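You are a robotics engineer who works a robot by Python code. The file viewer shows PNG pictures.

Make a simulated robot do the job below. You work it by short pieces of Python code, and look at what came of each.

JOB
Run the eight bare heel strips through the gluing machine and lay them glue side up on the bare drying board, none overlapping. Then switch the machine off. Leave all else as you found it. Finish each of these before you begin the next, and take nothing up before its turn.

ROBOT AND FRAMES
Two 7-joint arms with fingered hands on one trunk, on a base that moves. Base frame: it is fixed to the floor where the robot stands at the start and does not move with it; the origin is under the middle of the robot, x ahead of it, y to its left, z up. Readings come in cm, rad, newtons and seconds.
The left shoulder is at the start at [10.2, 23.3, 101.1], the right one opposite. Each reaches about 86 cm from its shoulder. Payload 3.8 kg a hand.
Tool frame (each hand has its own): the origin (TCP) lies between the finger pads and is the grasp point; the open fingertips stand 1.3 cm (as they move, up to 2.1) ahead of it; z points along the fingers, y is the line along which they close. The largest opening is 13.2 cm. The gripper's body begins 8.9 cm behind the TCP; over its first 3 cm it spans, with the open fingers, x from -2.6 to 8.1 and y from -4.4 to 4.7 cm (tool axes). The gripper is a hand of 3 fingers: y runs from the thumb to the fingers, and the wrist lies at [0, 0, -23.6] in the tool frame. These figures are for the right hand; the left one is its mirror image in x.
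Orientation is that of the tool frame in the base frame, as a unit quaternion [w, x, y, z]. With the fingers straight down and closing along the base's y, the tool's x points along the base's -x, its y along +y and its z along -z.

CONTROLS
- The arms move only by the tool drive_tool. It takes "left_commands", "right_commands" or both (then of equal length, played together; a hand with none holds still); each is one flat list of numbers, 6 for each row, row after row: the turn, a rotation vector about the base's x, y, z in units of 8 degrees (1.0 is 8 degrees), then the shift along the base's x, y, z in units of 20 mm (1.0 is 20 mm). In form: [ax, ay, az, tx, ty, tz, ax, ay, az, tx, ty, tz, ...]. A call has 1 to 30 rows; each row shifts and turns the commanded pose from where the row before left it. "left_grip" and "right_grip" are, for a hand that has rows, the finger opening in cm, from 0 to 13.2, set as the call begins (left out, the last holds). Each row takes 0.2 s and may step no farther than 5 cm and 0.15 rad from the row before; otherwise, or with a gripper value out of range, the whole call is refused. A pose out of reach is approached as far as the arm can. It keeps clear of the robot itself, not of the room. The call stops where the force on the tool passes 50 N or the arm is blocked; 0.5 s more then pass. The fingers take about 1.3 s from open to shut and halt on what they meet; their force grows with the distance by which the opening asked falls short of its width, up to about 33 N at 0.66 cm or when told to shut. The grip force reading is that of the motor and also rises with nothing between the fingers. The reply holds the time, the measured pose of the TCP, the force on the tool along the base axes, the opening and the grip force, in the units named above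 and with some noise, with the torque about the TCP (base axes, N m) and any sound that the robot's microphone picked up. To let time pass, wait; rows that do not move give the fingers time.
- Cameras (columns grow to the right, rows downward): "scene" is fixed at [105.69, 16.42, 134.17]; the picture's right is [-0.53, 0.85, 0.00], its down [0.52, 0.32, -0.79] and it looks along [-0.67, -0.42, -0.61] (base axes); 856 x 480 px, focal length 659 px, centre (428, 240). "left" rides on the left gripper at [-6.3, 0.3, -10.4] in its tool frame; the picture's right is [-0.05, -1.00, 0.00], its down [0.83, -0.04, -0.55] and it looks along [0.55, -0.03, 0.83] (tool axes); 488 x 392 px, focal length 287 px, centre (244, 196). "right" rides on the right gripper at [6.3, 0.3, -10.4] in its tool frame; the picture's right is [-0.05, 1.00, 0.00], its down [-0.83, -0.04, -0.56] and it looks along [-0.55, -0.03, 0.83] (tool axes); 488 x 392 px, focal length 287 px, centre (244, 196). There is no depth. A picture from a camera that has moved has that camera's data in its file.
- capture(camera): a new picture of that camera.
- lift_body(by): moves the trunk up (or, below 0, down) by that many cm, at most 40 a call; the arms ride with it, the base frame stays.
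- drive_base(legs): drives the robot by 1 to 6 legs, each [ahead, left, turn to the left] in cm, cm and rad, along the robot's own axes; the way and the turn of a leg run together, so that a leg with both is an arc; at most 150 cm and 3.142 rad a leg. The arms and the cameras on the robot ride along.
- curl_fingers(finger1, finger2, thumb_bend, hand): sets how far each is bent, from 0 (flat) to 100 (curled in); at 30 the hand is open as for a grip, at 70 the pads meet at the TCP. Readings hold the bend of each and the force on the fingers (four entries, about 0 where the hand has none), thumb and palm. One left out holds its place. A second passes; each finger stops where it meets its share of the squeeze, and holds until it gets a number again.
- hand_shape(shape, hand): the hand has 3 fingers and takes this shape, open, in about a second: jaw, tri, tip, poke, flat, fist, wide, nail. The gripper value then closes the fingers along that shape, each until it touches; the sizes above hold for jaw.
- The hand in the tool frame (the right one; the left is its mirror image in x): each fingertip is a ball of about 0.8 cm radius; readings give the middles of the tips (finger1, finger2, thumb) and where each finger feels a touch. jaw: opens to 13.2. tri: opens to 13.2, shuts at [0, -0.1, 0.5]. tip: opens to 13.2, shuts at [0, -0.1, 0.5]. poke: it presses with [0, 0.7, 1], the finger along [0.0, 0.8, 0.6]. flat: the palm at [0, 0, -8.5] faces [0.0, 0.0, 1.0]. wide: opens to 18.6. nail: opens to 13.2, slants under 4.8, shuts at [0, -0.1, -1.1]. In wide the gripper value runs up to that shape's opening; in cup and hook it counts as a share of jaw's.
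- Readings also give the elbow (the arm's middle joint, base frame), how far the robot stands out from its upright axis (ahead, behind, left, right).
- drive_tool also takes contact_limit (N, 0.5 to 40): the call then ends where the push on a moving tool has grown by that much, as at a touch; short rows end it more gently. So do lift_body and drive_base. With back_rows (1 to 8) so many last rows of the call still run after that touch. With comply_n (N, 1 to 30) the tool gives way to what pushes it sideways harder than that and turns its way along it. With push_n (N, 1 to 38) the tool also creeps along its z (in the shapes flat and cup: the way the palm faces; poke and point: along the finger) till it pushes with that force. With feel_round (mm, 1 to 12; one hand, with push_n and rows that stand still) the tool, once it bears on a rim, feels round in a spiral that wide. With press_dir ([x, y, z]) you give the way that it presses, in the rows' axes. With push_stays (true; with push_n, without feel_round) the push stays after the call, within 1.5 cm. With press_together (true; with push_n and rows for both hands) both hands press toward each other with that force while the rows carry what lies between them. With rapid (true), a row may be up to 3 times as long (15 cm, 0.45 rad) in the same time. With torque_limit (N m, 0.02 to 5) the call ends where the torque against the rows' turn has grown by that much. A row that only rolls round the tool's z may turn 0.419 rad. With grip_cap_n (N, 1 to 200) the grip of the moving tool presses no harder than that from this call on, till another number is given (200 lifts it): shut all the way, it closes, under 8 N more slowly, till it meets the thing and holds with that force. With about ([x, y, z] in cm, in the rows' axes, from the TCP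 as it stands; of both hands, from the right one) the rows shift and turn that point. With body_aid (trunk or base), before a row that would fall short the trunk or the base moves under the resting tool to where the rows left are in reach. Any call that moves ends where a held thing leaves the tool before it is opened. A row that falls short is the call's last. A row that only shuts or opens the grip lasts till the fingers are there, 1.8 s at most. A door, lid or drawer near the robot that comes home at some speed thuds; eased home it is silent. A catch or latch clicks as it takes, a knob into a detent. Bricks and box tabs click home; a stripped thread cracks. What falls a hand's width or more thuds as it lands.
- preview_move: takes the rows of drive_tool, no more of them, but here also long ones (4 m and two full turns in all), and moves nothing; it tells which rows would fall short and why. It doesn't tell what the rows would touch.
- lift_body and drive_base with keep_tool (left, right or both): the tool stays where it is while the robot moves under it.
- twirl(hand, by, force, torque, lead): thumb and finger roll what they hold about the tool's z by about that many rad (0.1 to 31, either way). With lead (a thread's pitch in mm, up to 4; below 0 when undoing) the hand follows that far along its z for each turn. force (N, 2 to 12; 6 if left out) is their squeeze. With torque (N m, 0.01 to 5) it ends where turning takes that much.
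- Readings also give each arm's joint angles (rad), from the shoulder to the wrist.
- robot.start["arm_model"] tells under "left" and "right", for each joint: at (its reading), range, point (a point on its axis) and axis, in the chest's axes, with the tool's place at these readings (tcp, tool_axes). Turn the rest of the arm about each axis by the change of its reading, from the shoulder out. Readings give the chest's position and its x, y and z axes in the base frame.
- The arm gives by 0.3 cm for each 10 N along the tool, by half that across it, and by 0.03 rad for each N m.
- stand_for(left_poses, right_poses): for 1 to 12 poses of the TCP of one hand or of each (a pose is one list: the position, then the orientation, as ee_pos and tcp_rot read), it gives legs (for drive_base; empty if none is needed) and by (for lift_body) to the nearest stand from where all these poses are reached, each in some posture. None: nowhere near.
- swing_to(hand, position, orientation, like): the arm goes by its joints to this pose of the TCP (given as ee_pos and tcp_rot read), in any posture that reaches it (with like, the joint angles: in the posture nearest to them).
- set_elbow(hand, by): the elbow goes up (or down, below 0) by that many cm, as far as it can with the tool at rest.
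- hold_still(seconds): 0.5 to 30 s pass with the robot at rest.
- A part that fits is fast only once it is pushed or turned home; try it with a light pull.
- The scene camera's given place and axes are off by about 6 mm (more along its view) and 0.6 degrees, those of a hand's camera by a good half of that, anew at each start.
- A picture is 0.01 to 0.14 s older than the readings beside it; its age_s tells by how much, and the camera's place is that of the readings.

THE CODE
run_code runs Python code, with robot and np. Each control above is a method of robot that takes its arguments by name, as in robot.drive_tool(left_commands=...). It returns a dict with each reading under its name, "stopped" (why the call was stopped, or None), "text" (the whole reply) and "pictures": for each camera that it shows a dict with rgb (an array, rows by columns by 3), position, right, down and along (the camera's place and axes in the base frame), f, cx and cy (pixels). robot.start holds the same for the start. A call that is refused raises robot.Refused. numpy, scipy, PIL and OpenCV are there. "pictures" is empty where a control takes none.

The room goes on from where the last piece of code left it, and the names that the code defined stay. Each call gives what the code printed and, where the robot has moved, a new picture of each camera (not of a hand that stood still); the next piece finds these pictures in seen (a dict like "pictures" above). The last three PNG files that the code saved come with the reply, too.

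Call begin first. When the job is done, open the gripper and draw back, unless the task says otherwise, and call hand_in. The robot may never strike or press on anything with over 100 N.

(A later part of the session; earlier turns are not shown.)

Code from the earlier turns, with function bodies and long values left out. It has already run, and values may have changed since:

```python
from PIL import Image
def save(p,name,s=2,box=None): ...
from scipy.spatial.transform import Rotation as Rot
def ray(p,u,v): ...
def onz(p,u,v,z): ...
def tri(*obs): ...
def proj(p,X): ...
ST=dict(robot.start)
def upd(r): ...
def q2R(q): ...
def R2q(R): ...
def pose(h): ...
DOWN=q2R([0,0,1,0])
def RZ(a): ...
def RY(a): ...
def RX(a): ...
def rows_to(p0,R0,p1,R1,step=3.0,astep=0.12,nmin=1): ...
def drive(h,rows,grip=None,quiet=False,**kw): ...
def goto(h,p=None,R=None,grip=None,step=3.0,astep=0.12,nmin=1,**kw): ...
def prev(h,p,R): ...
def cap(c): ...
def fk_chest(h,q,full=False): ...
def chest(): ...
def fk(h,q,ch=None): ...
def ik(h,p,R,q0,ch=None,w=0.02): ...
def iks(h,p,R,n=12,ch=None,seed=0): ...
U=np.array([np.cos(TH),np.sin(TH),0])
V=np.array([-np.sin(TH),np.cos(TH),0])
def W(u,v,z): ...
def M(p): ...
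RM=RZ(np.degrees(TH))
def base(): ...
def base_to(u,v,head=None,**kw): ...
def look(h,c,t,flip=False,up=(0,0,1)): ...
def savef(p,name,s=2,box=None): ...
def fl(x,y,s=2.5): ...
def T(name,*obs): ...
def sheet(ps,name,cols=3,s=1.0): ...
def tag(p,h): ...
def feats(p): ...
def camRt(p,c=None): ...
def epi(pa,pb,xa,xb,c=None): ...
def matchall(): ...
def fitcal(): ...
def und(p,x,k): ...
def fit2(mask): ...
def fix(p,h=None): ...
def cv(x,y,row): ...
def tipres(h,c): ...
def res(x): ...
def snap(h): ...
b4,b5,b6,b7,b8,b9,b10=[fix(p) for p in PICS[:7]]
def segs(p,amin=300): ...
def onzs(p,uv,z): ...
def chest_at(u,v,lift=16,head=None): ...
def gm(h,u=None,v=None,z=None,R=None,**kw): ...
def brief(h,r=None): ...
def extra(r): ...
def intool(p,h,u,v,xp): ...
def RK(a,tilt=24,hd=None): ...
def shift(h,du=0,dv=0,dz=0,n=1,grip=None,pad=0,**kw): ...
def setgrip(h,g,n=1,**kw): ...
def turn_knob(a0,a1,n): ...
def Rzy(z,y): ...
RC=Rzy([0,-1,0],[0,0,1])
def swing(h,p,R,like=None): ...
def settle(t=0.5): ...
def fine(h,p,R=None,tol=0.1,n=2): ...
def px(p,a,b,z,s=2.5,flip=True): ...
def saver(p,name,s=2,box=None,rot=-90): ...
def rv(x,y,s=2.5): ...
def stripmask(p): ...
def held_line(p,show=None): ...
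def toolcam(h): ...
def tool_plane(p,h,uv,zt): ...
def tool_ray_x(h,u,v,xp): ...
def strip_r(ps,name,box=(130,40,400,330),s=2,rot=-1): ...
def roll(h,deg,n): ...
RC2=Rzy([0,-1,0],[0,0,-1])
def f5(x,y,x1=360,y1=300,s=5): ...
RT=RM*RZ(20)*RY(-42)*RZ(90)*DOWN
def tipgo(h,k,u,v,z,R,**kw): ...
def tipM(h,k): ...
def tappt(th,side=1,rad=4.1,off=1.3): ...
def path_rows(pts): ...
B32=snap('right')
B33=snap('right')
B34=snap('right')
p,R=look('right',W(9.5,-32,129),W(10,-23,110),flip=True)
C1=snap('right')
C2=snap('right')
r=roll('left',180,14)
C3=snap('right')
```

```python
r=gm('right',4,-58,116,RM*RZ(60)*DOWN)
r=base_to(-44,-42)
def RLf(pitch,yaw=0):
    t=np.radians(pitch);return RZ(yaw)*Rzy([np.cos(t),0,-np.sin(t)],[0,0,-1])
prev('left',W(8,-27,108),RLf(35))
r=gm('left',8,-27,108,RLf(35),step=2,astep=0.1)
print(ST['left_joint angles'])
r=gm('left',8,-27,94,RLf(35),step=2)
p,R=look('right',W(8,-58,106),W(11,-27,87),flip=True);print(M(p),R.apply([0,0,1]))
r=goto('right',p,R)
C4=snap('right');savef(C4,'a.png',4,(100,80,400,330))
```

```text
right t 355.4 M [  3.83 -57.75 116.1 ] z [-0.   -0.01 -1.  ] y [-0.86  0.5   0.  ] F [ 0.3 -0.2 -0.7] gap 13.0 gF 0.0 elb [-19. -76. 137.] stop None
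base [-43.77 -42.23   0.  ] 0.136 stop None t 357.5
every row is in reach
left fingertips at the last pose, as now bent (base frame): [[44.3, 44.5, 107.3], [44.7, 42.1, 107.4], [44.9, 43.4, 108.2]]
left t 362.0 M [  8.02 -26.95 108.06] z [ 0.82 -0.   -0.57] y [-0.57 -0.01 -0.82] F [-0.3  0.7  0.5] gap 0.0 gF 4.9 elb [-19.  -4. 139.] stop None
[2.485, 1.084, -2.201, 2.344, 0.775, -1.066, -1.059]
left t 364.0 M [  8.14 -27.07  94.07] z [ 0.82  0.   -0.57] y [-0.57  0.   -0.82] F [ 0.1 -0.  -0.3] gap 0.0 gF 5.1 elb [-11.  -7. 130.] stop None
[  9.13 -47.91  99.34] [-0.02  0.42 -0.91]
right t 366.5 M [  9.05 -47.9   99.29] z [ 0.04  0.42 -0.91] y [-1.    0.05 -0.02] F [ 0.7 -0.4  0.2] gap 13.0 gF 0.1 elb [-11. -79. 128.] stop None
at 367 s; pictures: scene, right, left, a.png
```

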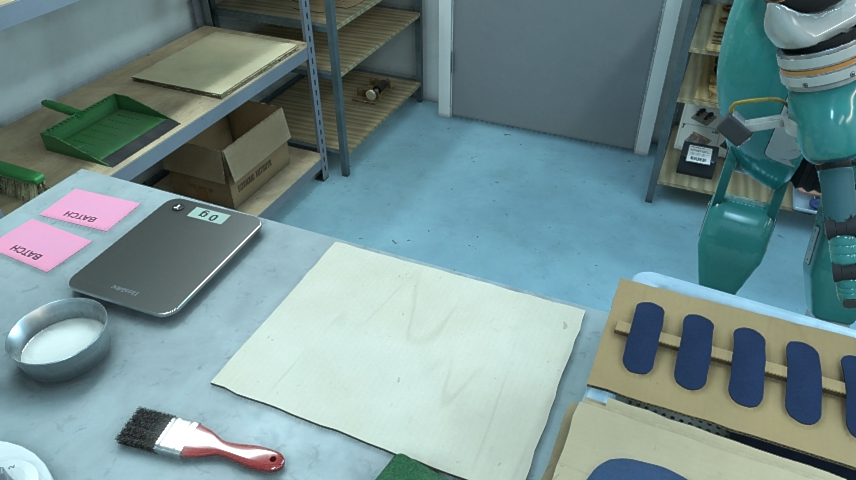

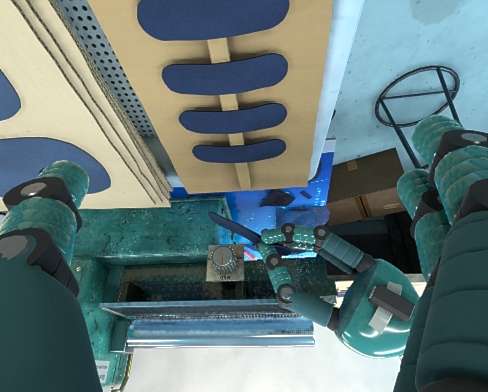

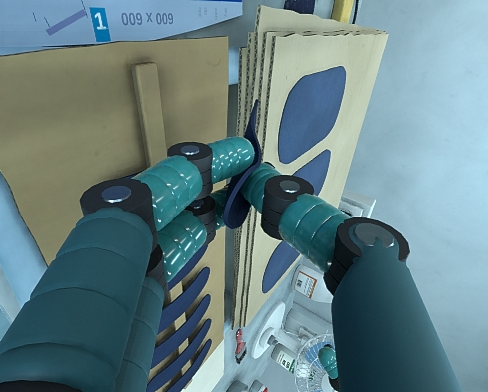

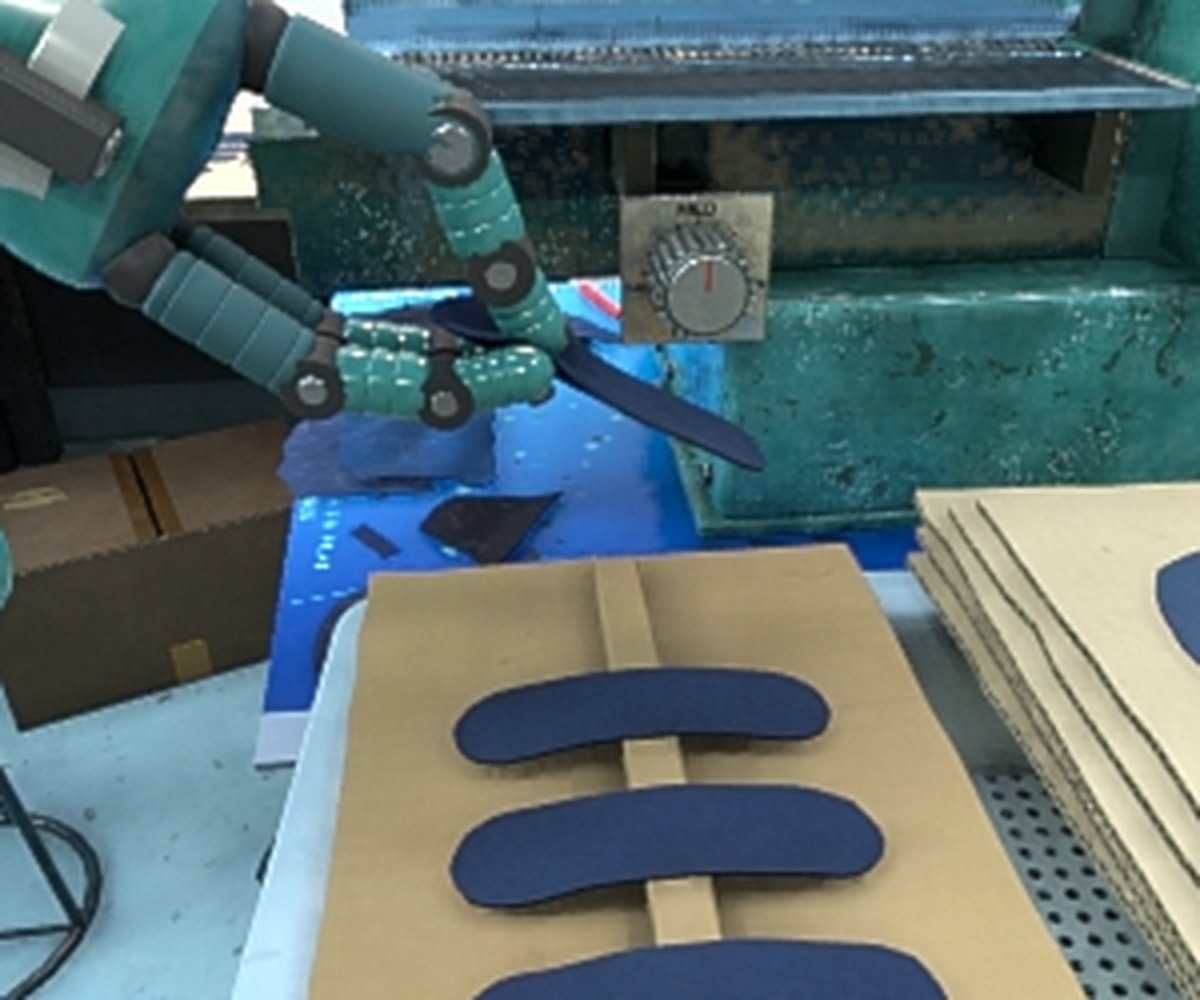

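```python
r=gm('left',7.8,-26.8,90,RLf(42,-6),step=1.5)
D=[snap('right')]
r=gm('left',7.8,-26.8,86.3,RLf(42,-6),step=0.5,contact_limit=3)
D.append(snap('right'))
r=shift('left',dz=0.9,du=0.6,grip=2.5,pad=2,grip_cap_n=200)
D.append(snap('right'))
strip_r(D,'a.png',(150,120,380,290),2.5,2)
```

```text
left t 369.7 M [  7.88 -26.79  90.04] z [ 0.74 -0.08 -0.67] y [-0.67  0.07 -0.74] F [0.6 0.6 0.7] gap 0.0 gF 5.3 elb [-11.  -4. 128.] stop None
left t 371.8 M [  7.74 -26.71  86.12] z [ 0.74 -0.08 -0.67] y [-0.67  0.08 -0.74] F [-0.5 -0.1  0.1] gap 0.0 gF 4.8 elb [-10.  -5. 124.] stop None
left t 372.9 M [  8.29 -26.81  86.92] z [ 0.74 -0.08 -0.67] y [-0.67  0.08 -0.74] F [ 0.   0.  -0.2] gap 2.53 gF 0.1 elb [-10.  -5. 125.] stop None
at 373 s; pictures: scene, left, a.png
```

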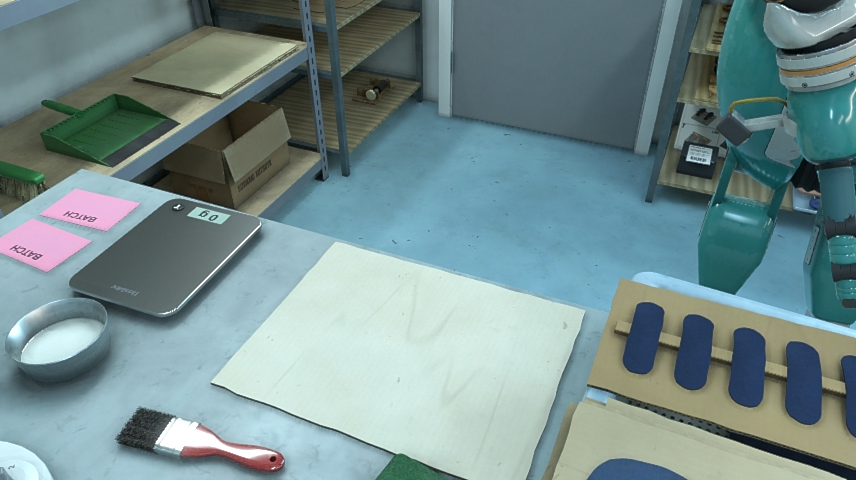

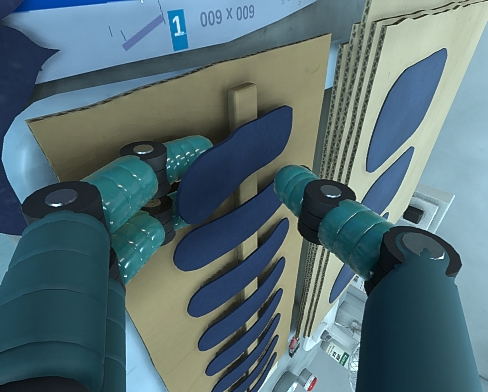

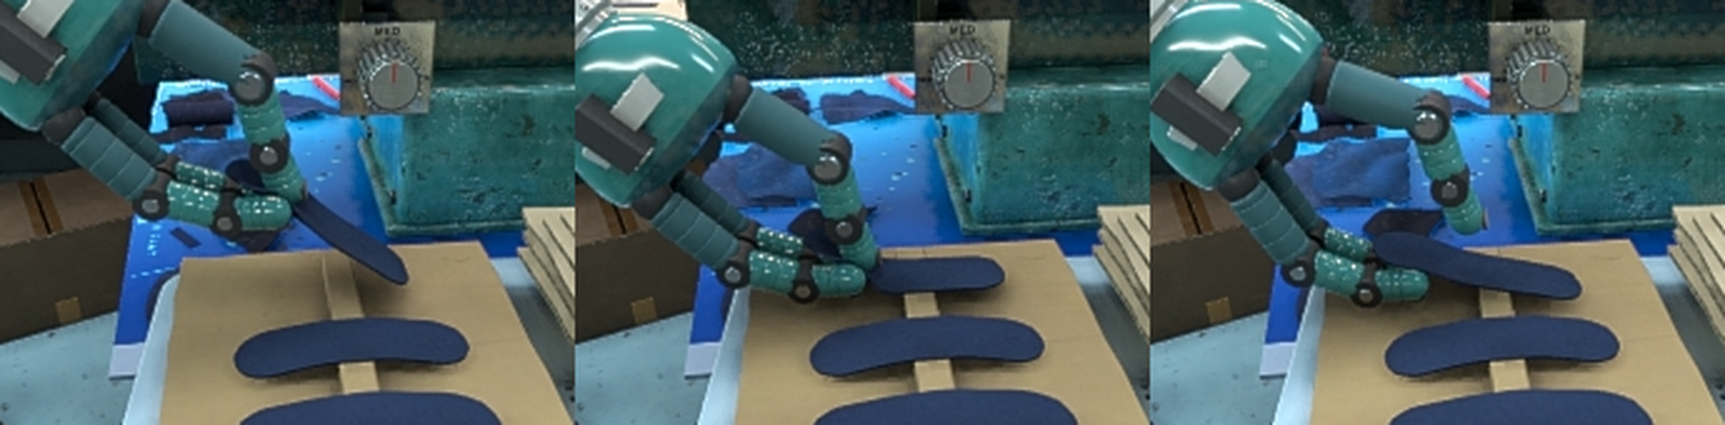

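```python
def lowtip(h): return np.mean(ST[h+'_fingertips'][:2],axis=0)
def pivot_rows(h,pt,R1,du=0,dv=0,dz=0,n=6):
    P0,R0=pose(h);X0=P0+R0.apply(pt);rvv=(R1*R0.inv()).as_rotvec();d=U*du+V*dv+np.array([0,0,dz]);rows=[];Pp=P0
    for i in range(1,n+1):
        R=Rot.from_rotvec(rvv*i/n)*R0;P=X0+d*i/n-R.apply(pt)
        rows.append([float(x) for x in np.r_[np.degrees(rvv)/8/n,(P-Pp)/2]]);Pp=P
    return rows
print(tipM('left',0),tipM('left',1))
D=[]
r=drive('left',pivot_rows('left',lowtip('left'),RLf(66,-6),du=0.3,dz=0.0,n=6));D.append(snap('right'))
r=shift('left',du=-1.8,n=3);D.append(snap('right'))
r=shift('left',du=-1.8,n=3);D.append(snap('right'))
print(tipM('left',0),tipM('left',1))
strip_r(D,'a.png',(150,120,380,290),2.5,2)
```

```text
[  7.42 -25.49  85.05] [  7.24 -27.87  85.09]
left t 376.7 M [  9.3  -26.9   86.54] z [ 0.41 -0.04 -0.91] y [-0.91  0.09 -0.41] F [-0.2 -0.6 -0.6] gap 2.47 gF 0.0 elb [-10.  -7. 129.] stop None
left t 377.9 M [  7.59 -26.92  86.45] z [ 0.41 -0.04 -0.91] y [-0.91  0.09 -0.41] F [0.1 0.6 0.4] gap 2.47 gF 0.1 elb [-11.  -6. 129.] stop None
left t 379.0 M [  5.7  -26.75  86.63] z [ 0.41 -0.04 -0.91] y [-0.91  0.09 -0.41] F [-0.4  0.1 -0.2] gap 2.47 gF 0.0 elb [-11.  -6. 129.] stop None
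[  4.14 -25.33  85.37] [  4.   -27.76  85.33]
at 379 s; pictures: scene, left, a.png
```

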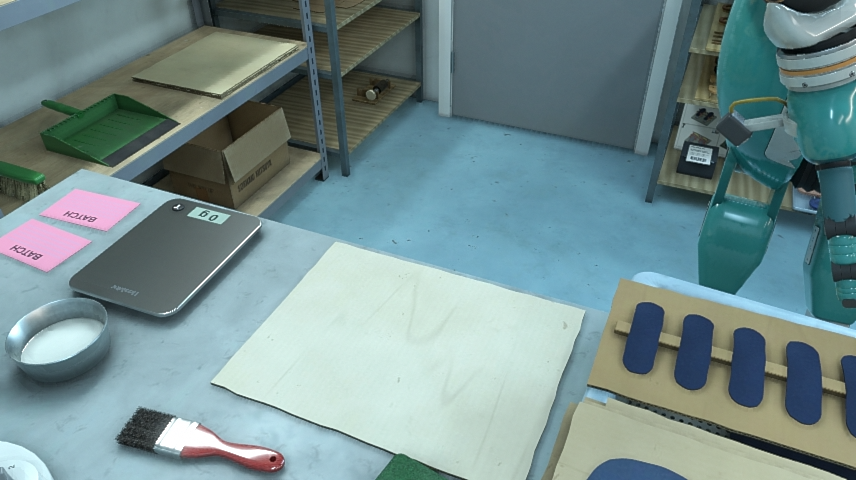

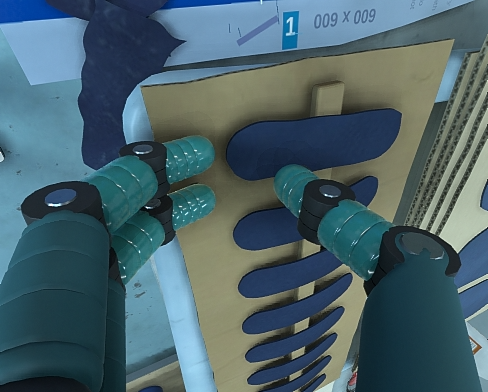

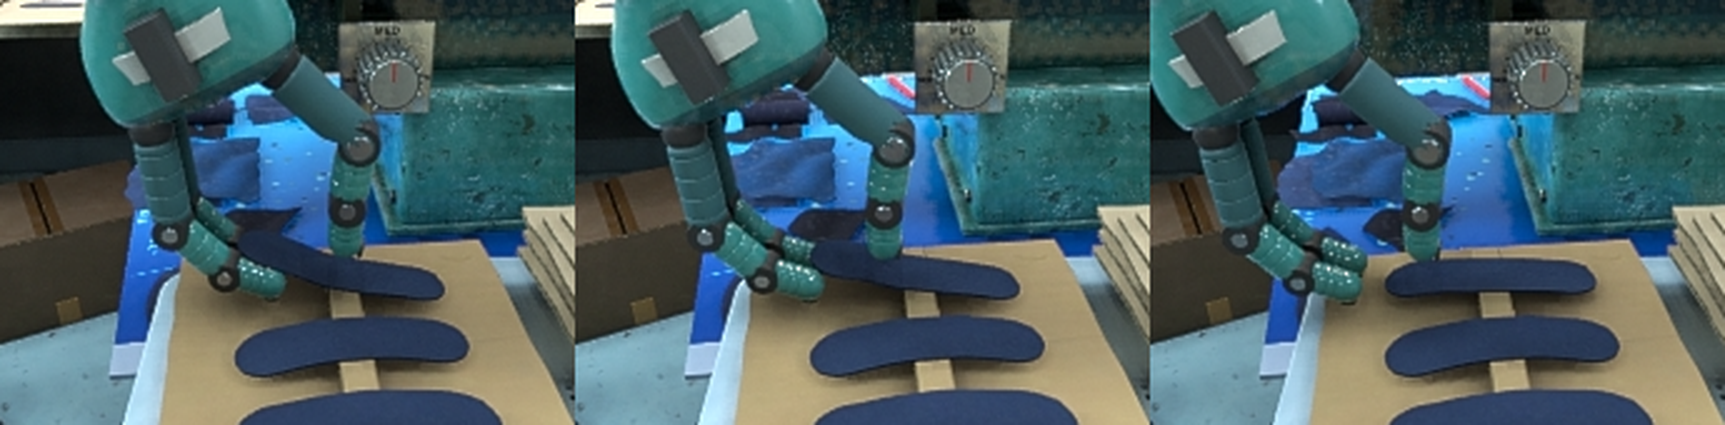

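```python
r=shift('left',dz=10,du=-2,n=5)
r=gm('left',0,-5,116,RLf(50,-30))
r=upd(robot.hand_shape(shape='wide',hand='right'))
p,R=look('right',W(11,-36,104),W(11,-29,84),flip=True,up=(0,1,0));print(M(p),R.apply([0,0,1]))
r=gm('right',11,-34,96,RM*RZ(90)*RY(12)*DOWN)
C5=snap('right');savef(C5,'a.png',2.5)
p,R=look('right',W(15,-40,98),W(15.7,-14,91),flip=True);print(M(p),R.apply([0,0,1]))
r=goto('right',p,R)
C6=snap('right');savef(C6,'b.png',6,(160,110,330,300))
```

```text
left t 382.7 M [  3.55 -26.83  96.54] z [ 0.41 -0.04 -0.91] y [-0.91  0.09 -0.41] F [ 0.8 -0.4  0.4] gap 2.47 gF 0.1 elb [-16.  -3. 135.] stop None
   >> left hand out of reach, approached as far as the arm can: row 10 (row 10: joint 7 at its end (1 is at the shoulder); short by 0.6 cm and 0.017 rad)
left t 387.5 M [  0.08  -5.45 115.64] z [ 0.56 -0.32 -0.77] y [-0.67  0.38 -0.64] F [ 0.4 -0.7  0.1] gap 2.47 gF 0.0 elb [-27.  11. 109.] stop None
[ 11.09 -32.38  92.41] [-0.05 -0.25 -0.97]
right t 391.0 M [ 11.06 -34.11  96.06] z [-0.   -0.2  -0.98] y [-1.  0.  0.] F [0.  1.  0.5] gap 18.62 gF 0.0 elb [-11. -49. 121.] stop None
[ 15.46 -28.39  94.46] [-0.07  0.65 -0.75]
right t 394.4 M [ 15.43 -28.3   94.74] z [ 0.02  0.65 -0.76] y [-1.   -0.01 -0.03] F [-0.2 -0.3  0.4] gap 18.62 gF 0.1 elb [ -7. -63. 117.] stop None
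at 395 s; pictures: scene, right, left, a.png, b.png
```

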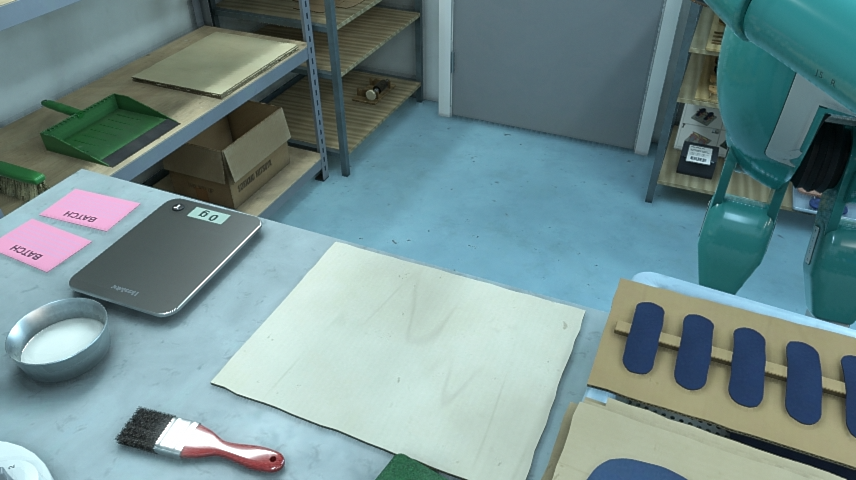

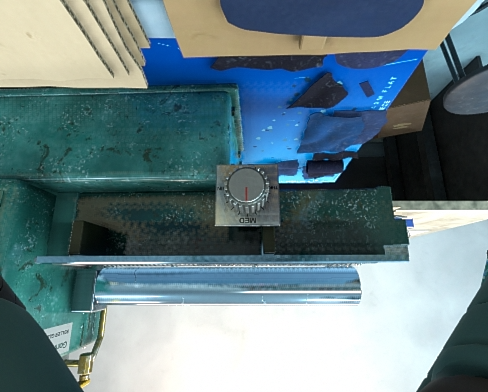

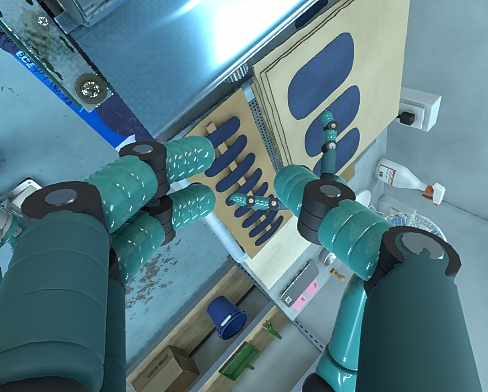

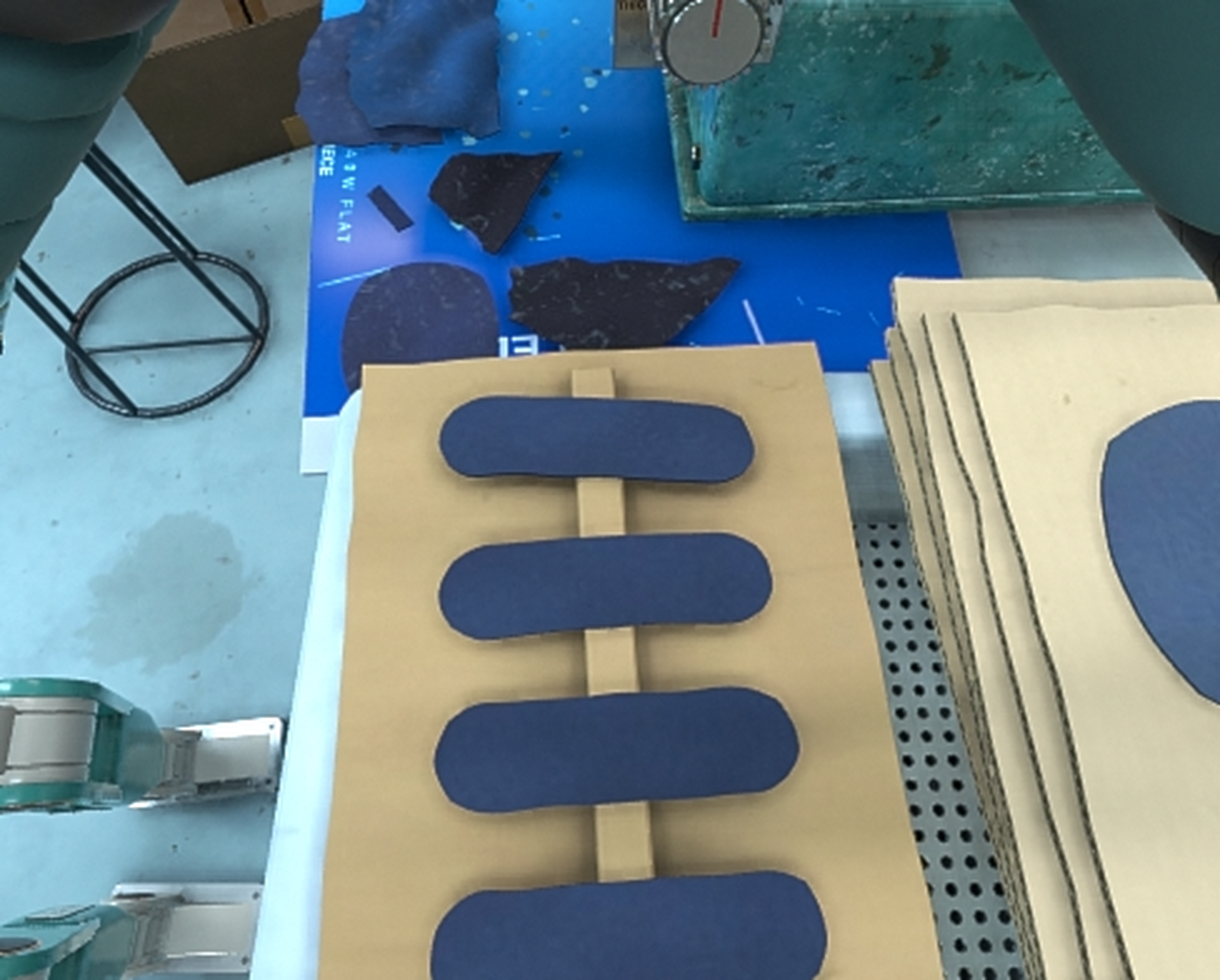

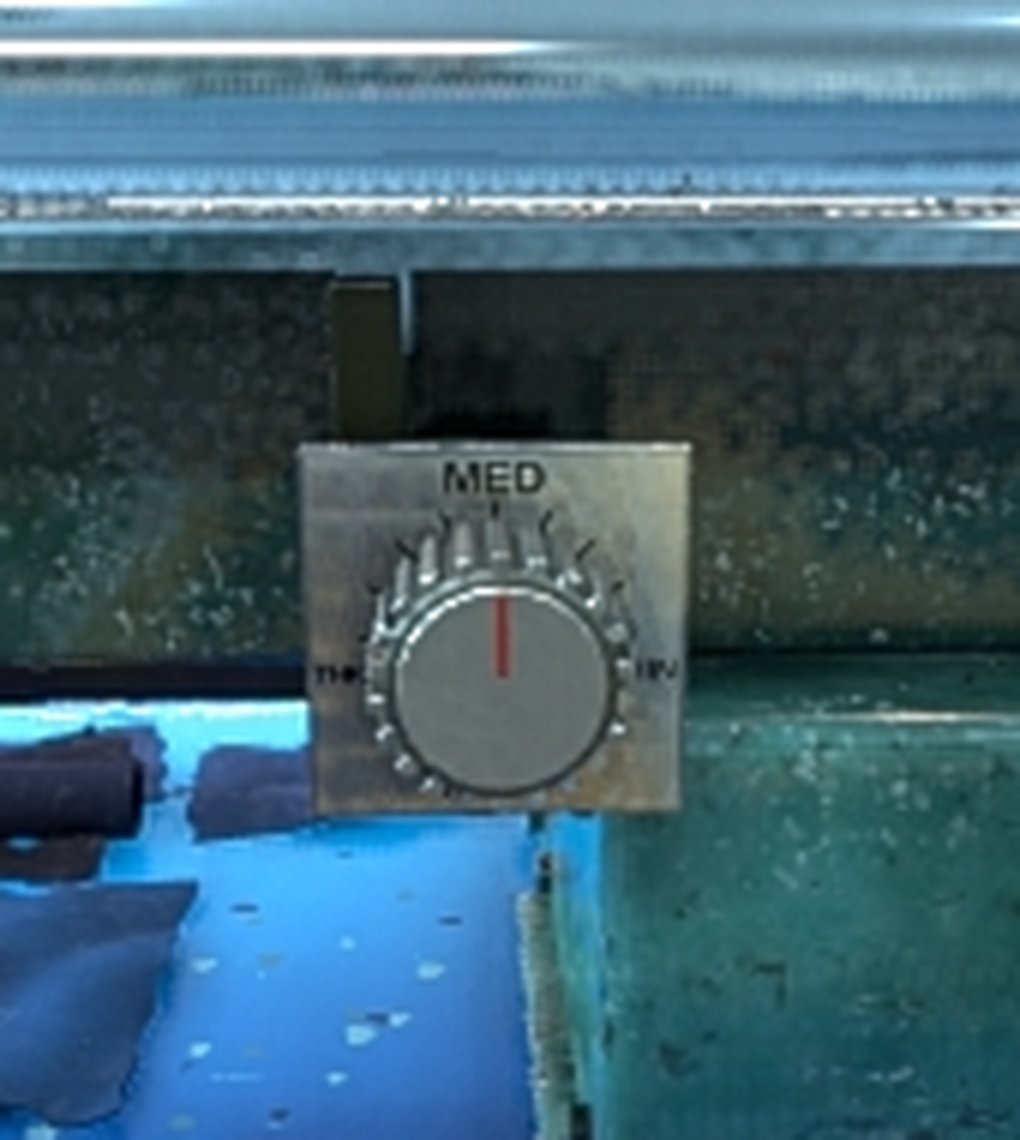

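```python
def col(p,u,v,z,r=3):
    x,y=proj(p,W(u,v,z));x=int(x);y=int(y)
    return np.asarray(p['rgb'])[max(0,y-r):y+r+1,max(0,x-r):x+r+1].reshape(-1,3).mean(0).round(0)
for n,p in (('before b7',b7),('before b5',b5),('after C5',C5)):
    print(n)
    for v in (-26.7,-31.8,-36.8):
        print('  ',v,[col(p,u,v,z) for u,z in ((8,84.5),(11.2,84.8),(14.5,84.5))],'card',col(p,18.5,v,84),col(p,4,v,84))
a=np.asarray(C5['rgb']).astype(float)[60:260,150:340][::-1,::-1]
Image.fromarray(np.clip((a-[35,45,80])*5,0,255).astype(np.uint8)).resize((950,1000),Image.LANCZOS).save('a.png')
```

```text
before b7
   -26.7 [array([ 57.,  79., 117.]), array([ 55.,  75., 113.]), array([ 55.,  75., 112.])] card [202. 183. 138.] [214. 196. 149.]
   -31.8 [array([ 57.,  79., 117.]), array([ 54.,  75., 112.]), array([ 55.,  75., 111.])] card [205. 185. 141.] [217. 198. 150.]
   -36.8 [array([ 55.,  75., 113.]), array([ 50.,  70., 104.]), array([ 50.,  69., 103.])] card [188. 172. 128.] [211. 193. 146.]
before b5
   -26.7 [array([ 49.,  68., 102.]), array([ 50.,  68., 103.]), array([ 49.,  67., 100.])] card [176. 159. 119.] [134. 138. 134.]
   -31.8 [array([ 50.,  70., 104.]), array([ 49.,  68., 102.]), array([ 49.,  67., 100.])] card [184. 165. 126.] [100. 111. 122.]
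   -36.8 [array([ 51.,  71., 106.]), array([ 50.,  68., 103.]), array([ 49.,  67., 100.])] card [188. 171. 128.] [193. 176. 133.]
after C5
   -26.7 [array([ 54.,  74., 111.]), array([ 54.,  74., 111.]), array([ 53.,  73., 109.])] card [195. 175. 133.] [208. 190. 146.]
   -31.8 [array([ 54.,  75., 111.]), array([ 51.,  71., 106.]), array([ 50.,  69., 103.])] card [195. 176. 134.] [209. 191. 145.]
   -36.8 [array([ 51.,  70., 105.]), array([47., 65., 98.]), array([44., 62., 92.])] card [170. 156. 116.] [198. 180. 136.]
at 395 s; pictures: a.png
```

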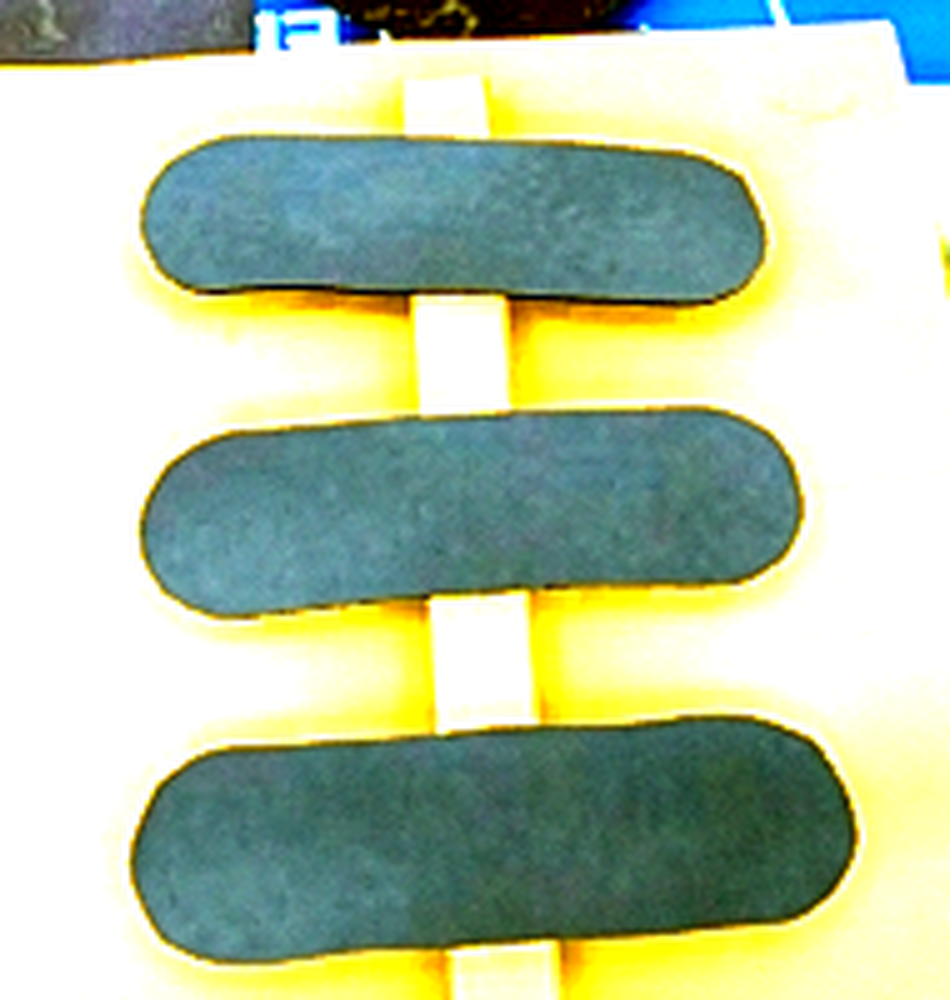

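```python
r=gm('right',8,-34,112,RM*RZ(90)*DOWN)
r=gm('left',-2,4,120)
r=gm('left',0,10,122,RM*RZ(-20)*RY(-60)*DOWN)
print(ST['left_joint angles'])
r=base_to(-38,-12)
r=upd(robot.hand_shape(shape='wide',hand='left'))
p,R=look('right',W(18,-17,105),W(18,1,99),flip=True);print(M(p),R.apply([0,0,1]))
r=gm('right',14,-12,110,R)
r=goto('right',p,R,contact_limit=5)
C7=snap('right');savef(C7,'a.png',2.5)
```

```text
right t 398.5 M [  8.   -34.12 111.71] z [-0.  0. -1.] y [-1.    0.01  0.  ] F [-0.1  0.3  0.3] gap 18.62 gF 0.1 elb [-11. -57. 133.] stop None
   >> left hand out of reach, approached as far as the arm can: row 1 (row 1: joint 7 at its end (1 is at the shoulder); short by 2.6 cm and 0.0 rad)
left t 399.0 M [  0.11  -5.33 115.63] z [ 0.55 -0.32 -0.77] y [-0.67  0.38 -0.64] F [-0.5 -0.1 -1.1] gap 2.47 gF 0.0 elb [-27.  11. 109.] stop None
   >> left hand out of reach, approached as far as the arm can: row 1 (row 1: joint 7 at its end (1 is at the shoulder); short by 1.2 cm and 0.122 rad)
left t 399.3 M [  0.1   -5.32 115.63] z [ 0.56 -0.32 -0.77] y [-0.67  0.38 -0.64] F [-0.1 -0.1  0.6] gap 2.47 gF 0.0 elb [-27.  11. 109.] stop None
[0.721, 1.192, 0.48, 2.026, 1.55, -1.883, -3.009]
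base [-37.86 -11.77   0.  ] 0.134 stop None t 402.7
[ 18.15  -5.61 100.78] [-0.08  0.61 -0.79]
right t 405.4 M [ 13.89 -12.16 110.13] z [ 0.    0.61 -0.79] y [-1.   -0.04 -0.03] F [-0.6 -0.4 -0.6] gap 18.62 gF 0.1 elb [ -6. -49. 129.] stop None
right t 410.9 M [ 18.14  -5.66 100.56] z [-0.    0.62 -0.79] y [-1.   -0.04 -0.03] F [-0.2  0.4  0.1] gap 18.62 gF 0.0 elb [ -2. -42. 123.] stop None
at 411 s; pictures: scene, right, left, a.png
```

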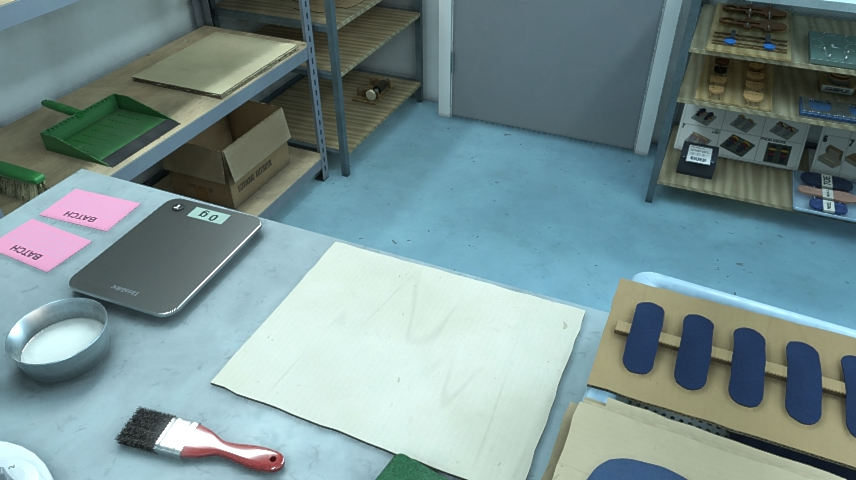

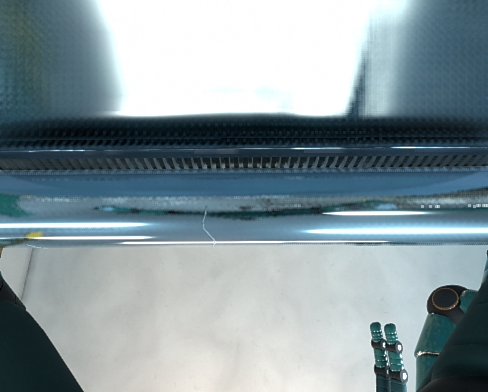

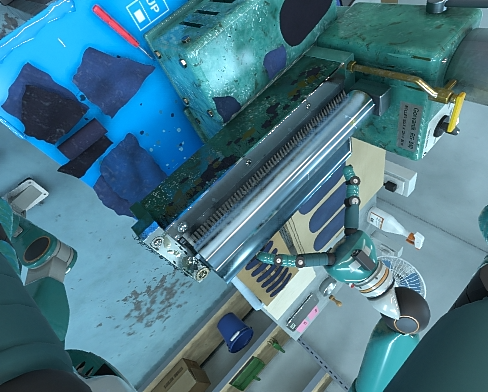

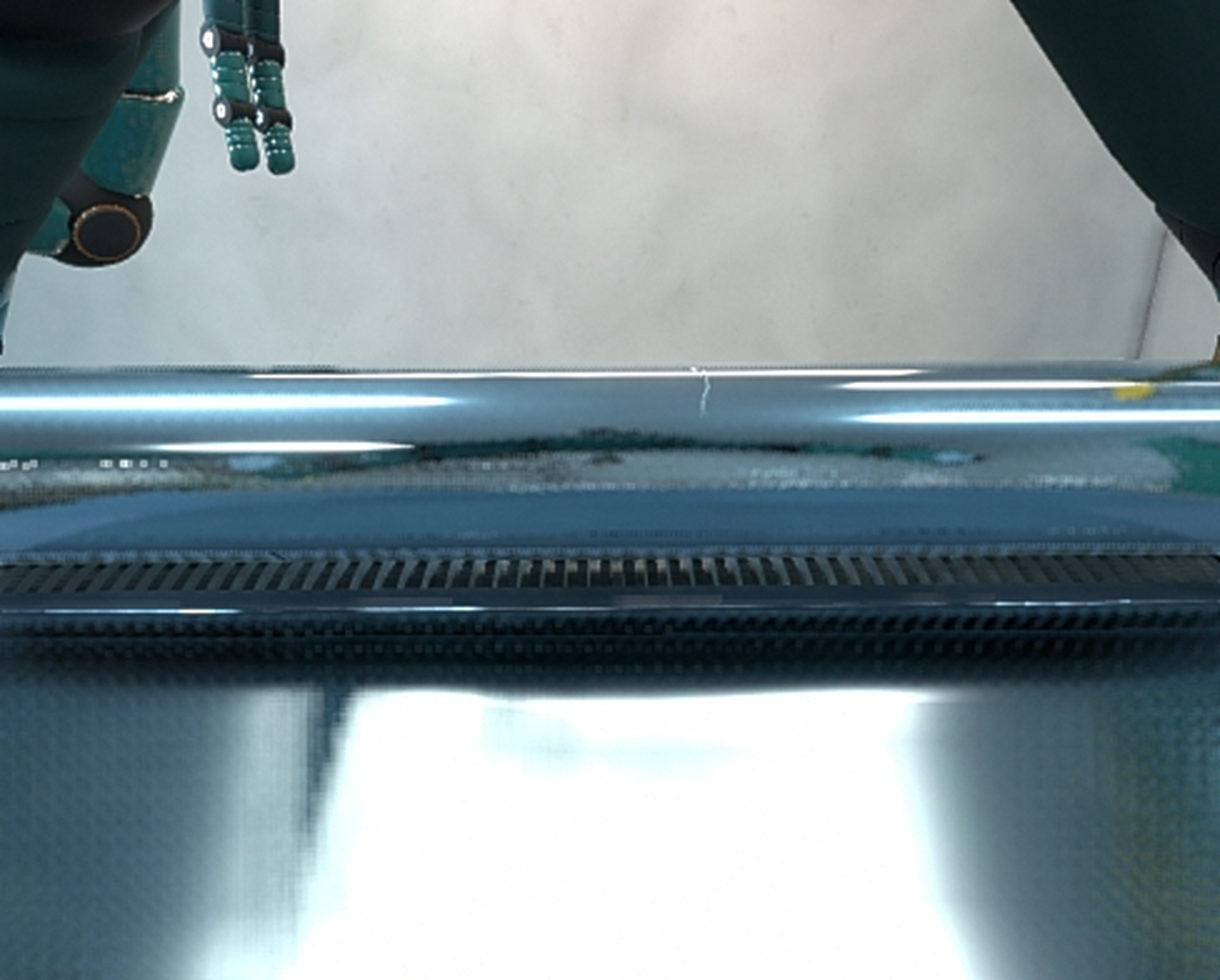

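```python
r=gm('right',14,-14,110)
r=gm('right',6,-34,112,RM*RZ(45)*DOWN)
p,R=look('left',W(22,40,122),W(45,9,106));print(M(p),R.apply([0,0,1]))
for o in iks('left',p,R,8)[:4]: print(round(o[0],2),o[1],M(o[2]))
p0=W(0,26,120)
q,e=ik('left',p0,R,np.array([0.8,1.35,-0.9,1.49,0.0,1.26,1.2]));print(q,e)
```

```text
right t 414.5 M [ 14.   -13.63 110.04] z [ 0.    0.61 -0.79] y [-1.   -0.04 -0.03] F [ 0.1  0.5 -0.7] gap 18.62 gF 0.0 elb [ -6. -50. 129.] stop None
right t 416.8 M [  6.2  -34.15 112.09] z [ 0.  0. -1.] y [-0.71  0.71  0.  ] F [ 1.5 -0.3  0. ] gap 18.62 gF 0.1 elb [-15. -55. 137.] stop None
[ 28.64  30.77 117.7 ] [ 0.68 -0.7   0.19]
0.51 [ 1.18  0.86  0.45  0.55  1.91 -1.5   0.16] [ -9.26  32.01 109.48]
0.34 [ 1.28  0.74  0.96  0.56  1.36 -1.66  0.17] [ -7.28  29.49 109.89]
0.13 [ 1.54  0.69  1.81  0.56  0.37 -1.88 -0.02] [ -4.92  26.95 114.38]
0.1 [ 1.38  1.22 -1.3   0.56  0.43  1.33  2.91] [-11.72  36.   116.42]
[ 0.69  2.27 -1.18  2.01  0.99  1.34  2.24] 0.00044244869751186507
at 417 s; pictures: scene, right
```

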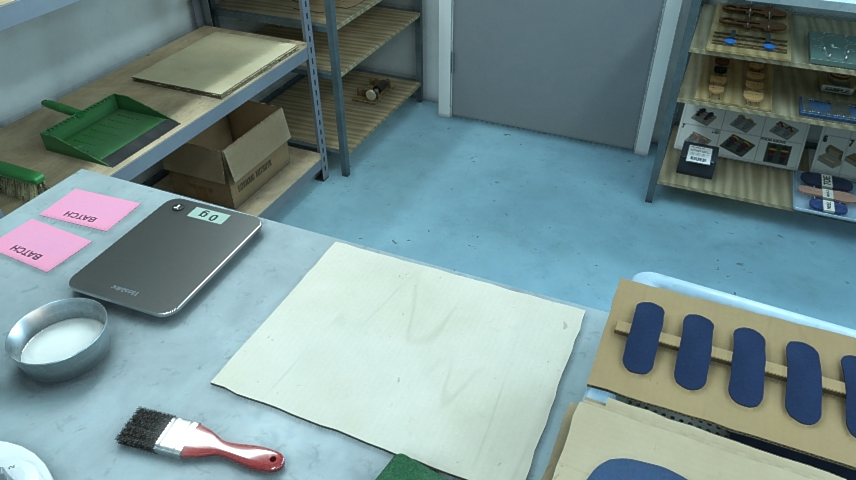

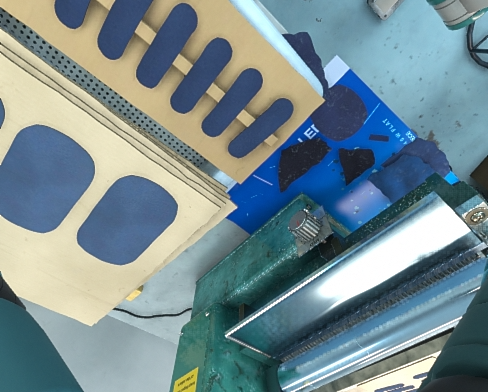

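```python
r=upd(robot.hand_shape(shape='jaw',hand='left'));r=drive('left',[[0]*6]*3,grip=4)
QC=np.array([0.85,2.0,-1.0,1.63,0.37,1.68,1.19])
q,e=ik('left',W(-4,26,119),RC,QC)
r=swing('left',W(-4,26,119),RC,q)
r=base_to(-31,-5)
r=upd(robot.hand_shape(shape='wide',hand='left'))
p,R=look('left',W(32,42,122),W(46,9,106));print(M(p),R.apply([0,0,1]));prev('left',p,R)
```

```text
left t 422.2 M [  5.62  24.94 115.56] z [ 0.56 -0.32 -0.77] y [-0.67  0.37 -0.64] F [-0.4  0.4 -0.4] gap 3.95 gF 0.0 elb [-21.  41. 109.] stop None
left t 428.6 M [ -4.    26.   118.94] z [-0. -1. -0.] y [-0. -0.  1.] F [ 1.1 -0.2  0. ] gap 3.99 gF 0.1 elb [-31.  43. 128.] stop None
   q [0.646, 1.995, -0.826, 1.562, 0.379, 1.719, 1.216]
base [-31.01  -5.07   0.  ] 0.14 stop None t 430.3
[ 36.24  31.57 117.4 ] [ 0.5  -0.85  0.17]
left hand would fall short: row 11 (row 11: the arm is stretched; short by 3.1 cm and 0.14 rad; the last pose is in reach with the trunk moved by -5.0 cm; with body_aid the robot looks for a place from which the rows are in reach)
left fingertips at the last pose, as now bent (base frame): [[72.1, 111.4, 118.9], [72.4, 111.1, 116.6], [55.3, 100.9, 116.8]]
at 431 s; pictures: scene, right, left
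```

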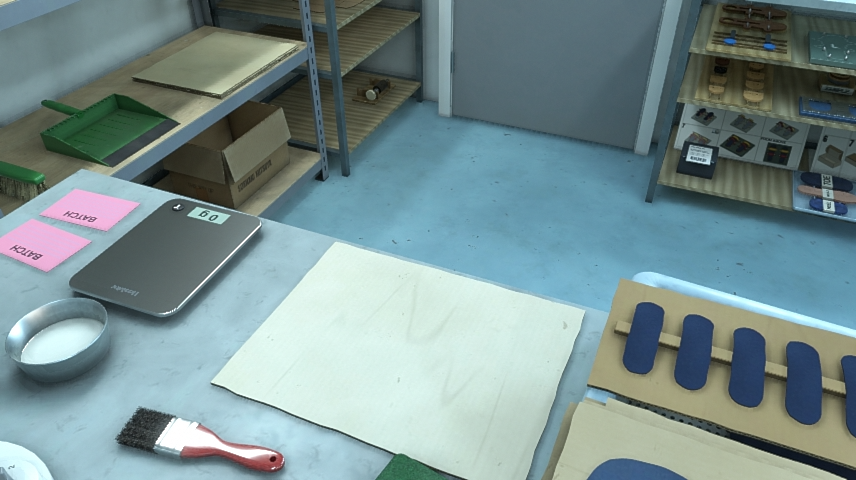

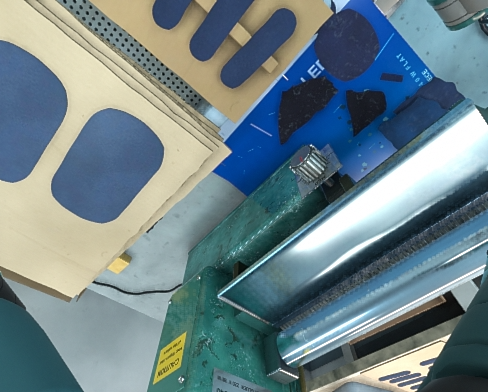

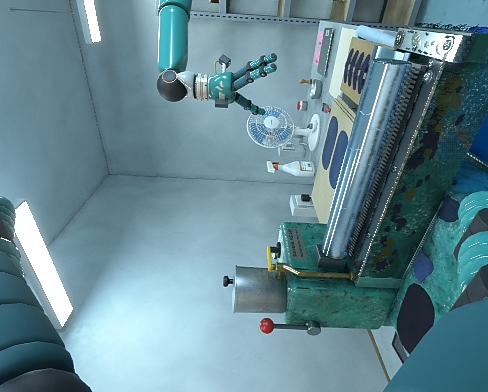

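```python
r=gm('left',30,24,114,RZ(20)*RC)
L1=snap('left');saver(L1,'a.png',2.5)
r=gm('left',34,24,116,RZ(35)*RC)
L2=snap('left');saver(L2,'b.png',2.5)
```

```text
left t 435.9 M [ 30.01  23.83 113.88] z [ 0.34 -0.94  0.  ] y [-0.  0.  1.] F [ 0.1  0.4 -0.8] gap 18.57 gF 0.2 elb [ -8.  45. 114.] stop None
left t 437.9 M [ 34.16  24.03 116.18] z [ 0.57 -0.82 -0.  ] y [ 0. -0.  1.] F [ 0.9  0.5 -0.2] gap 18.57 gF 0.1 elb [ -9.  46. 115.] stop None
at 438 s; pictures: scene, left, a.png, b.png
```

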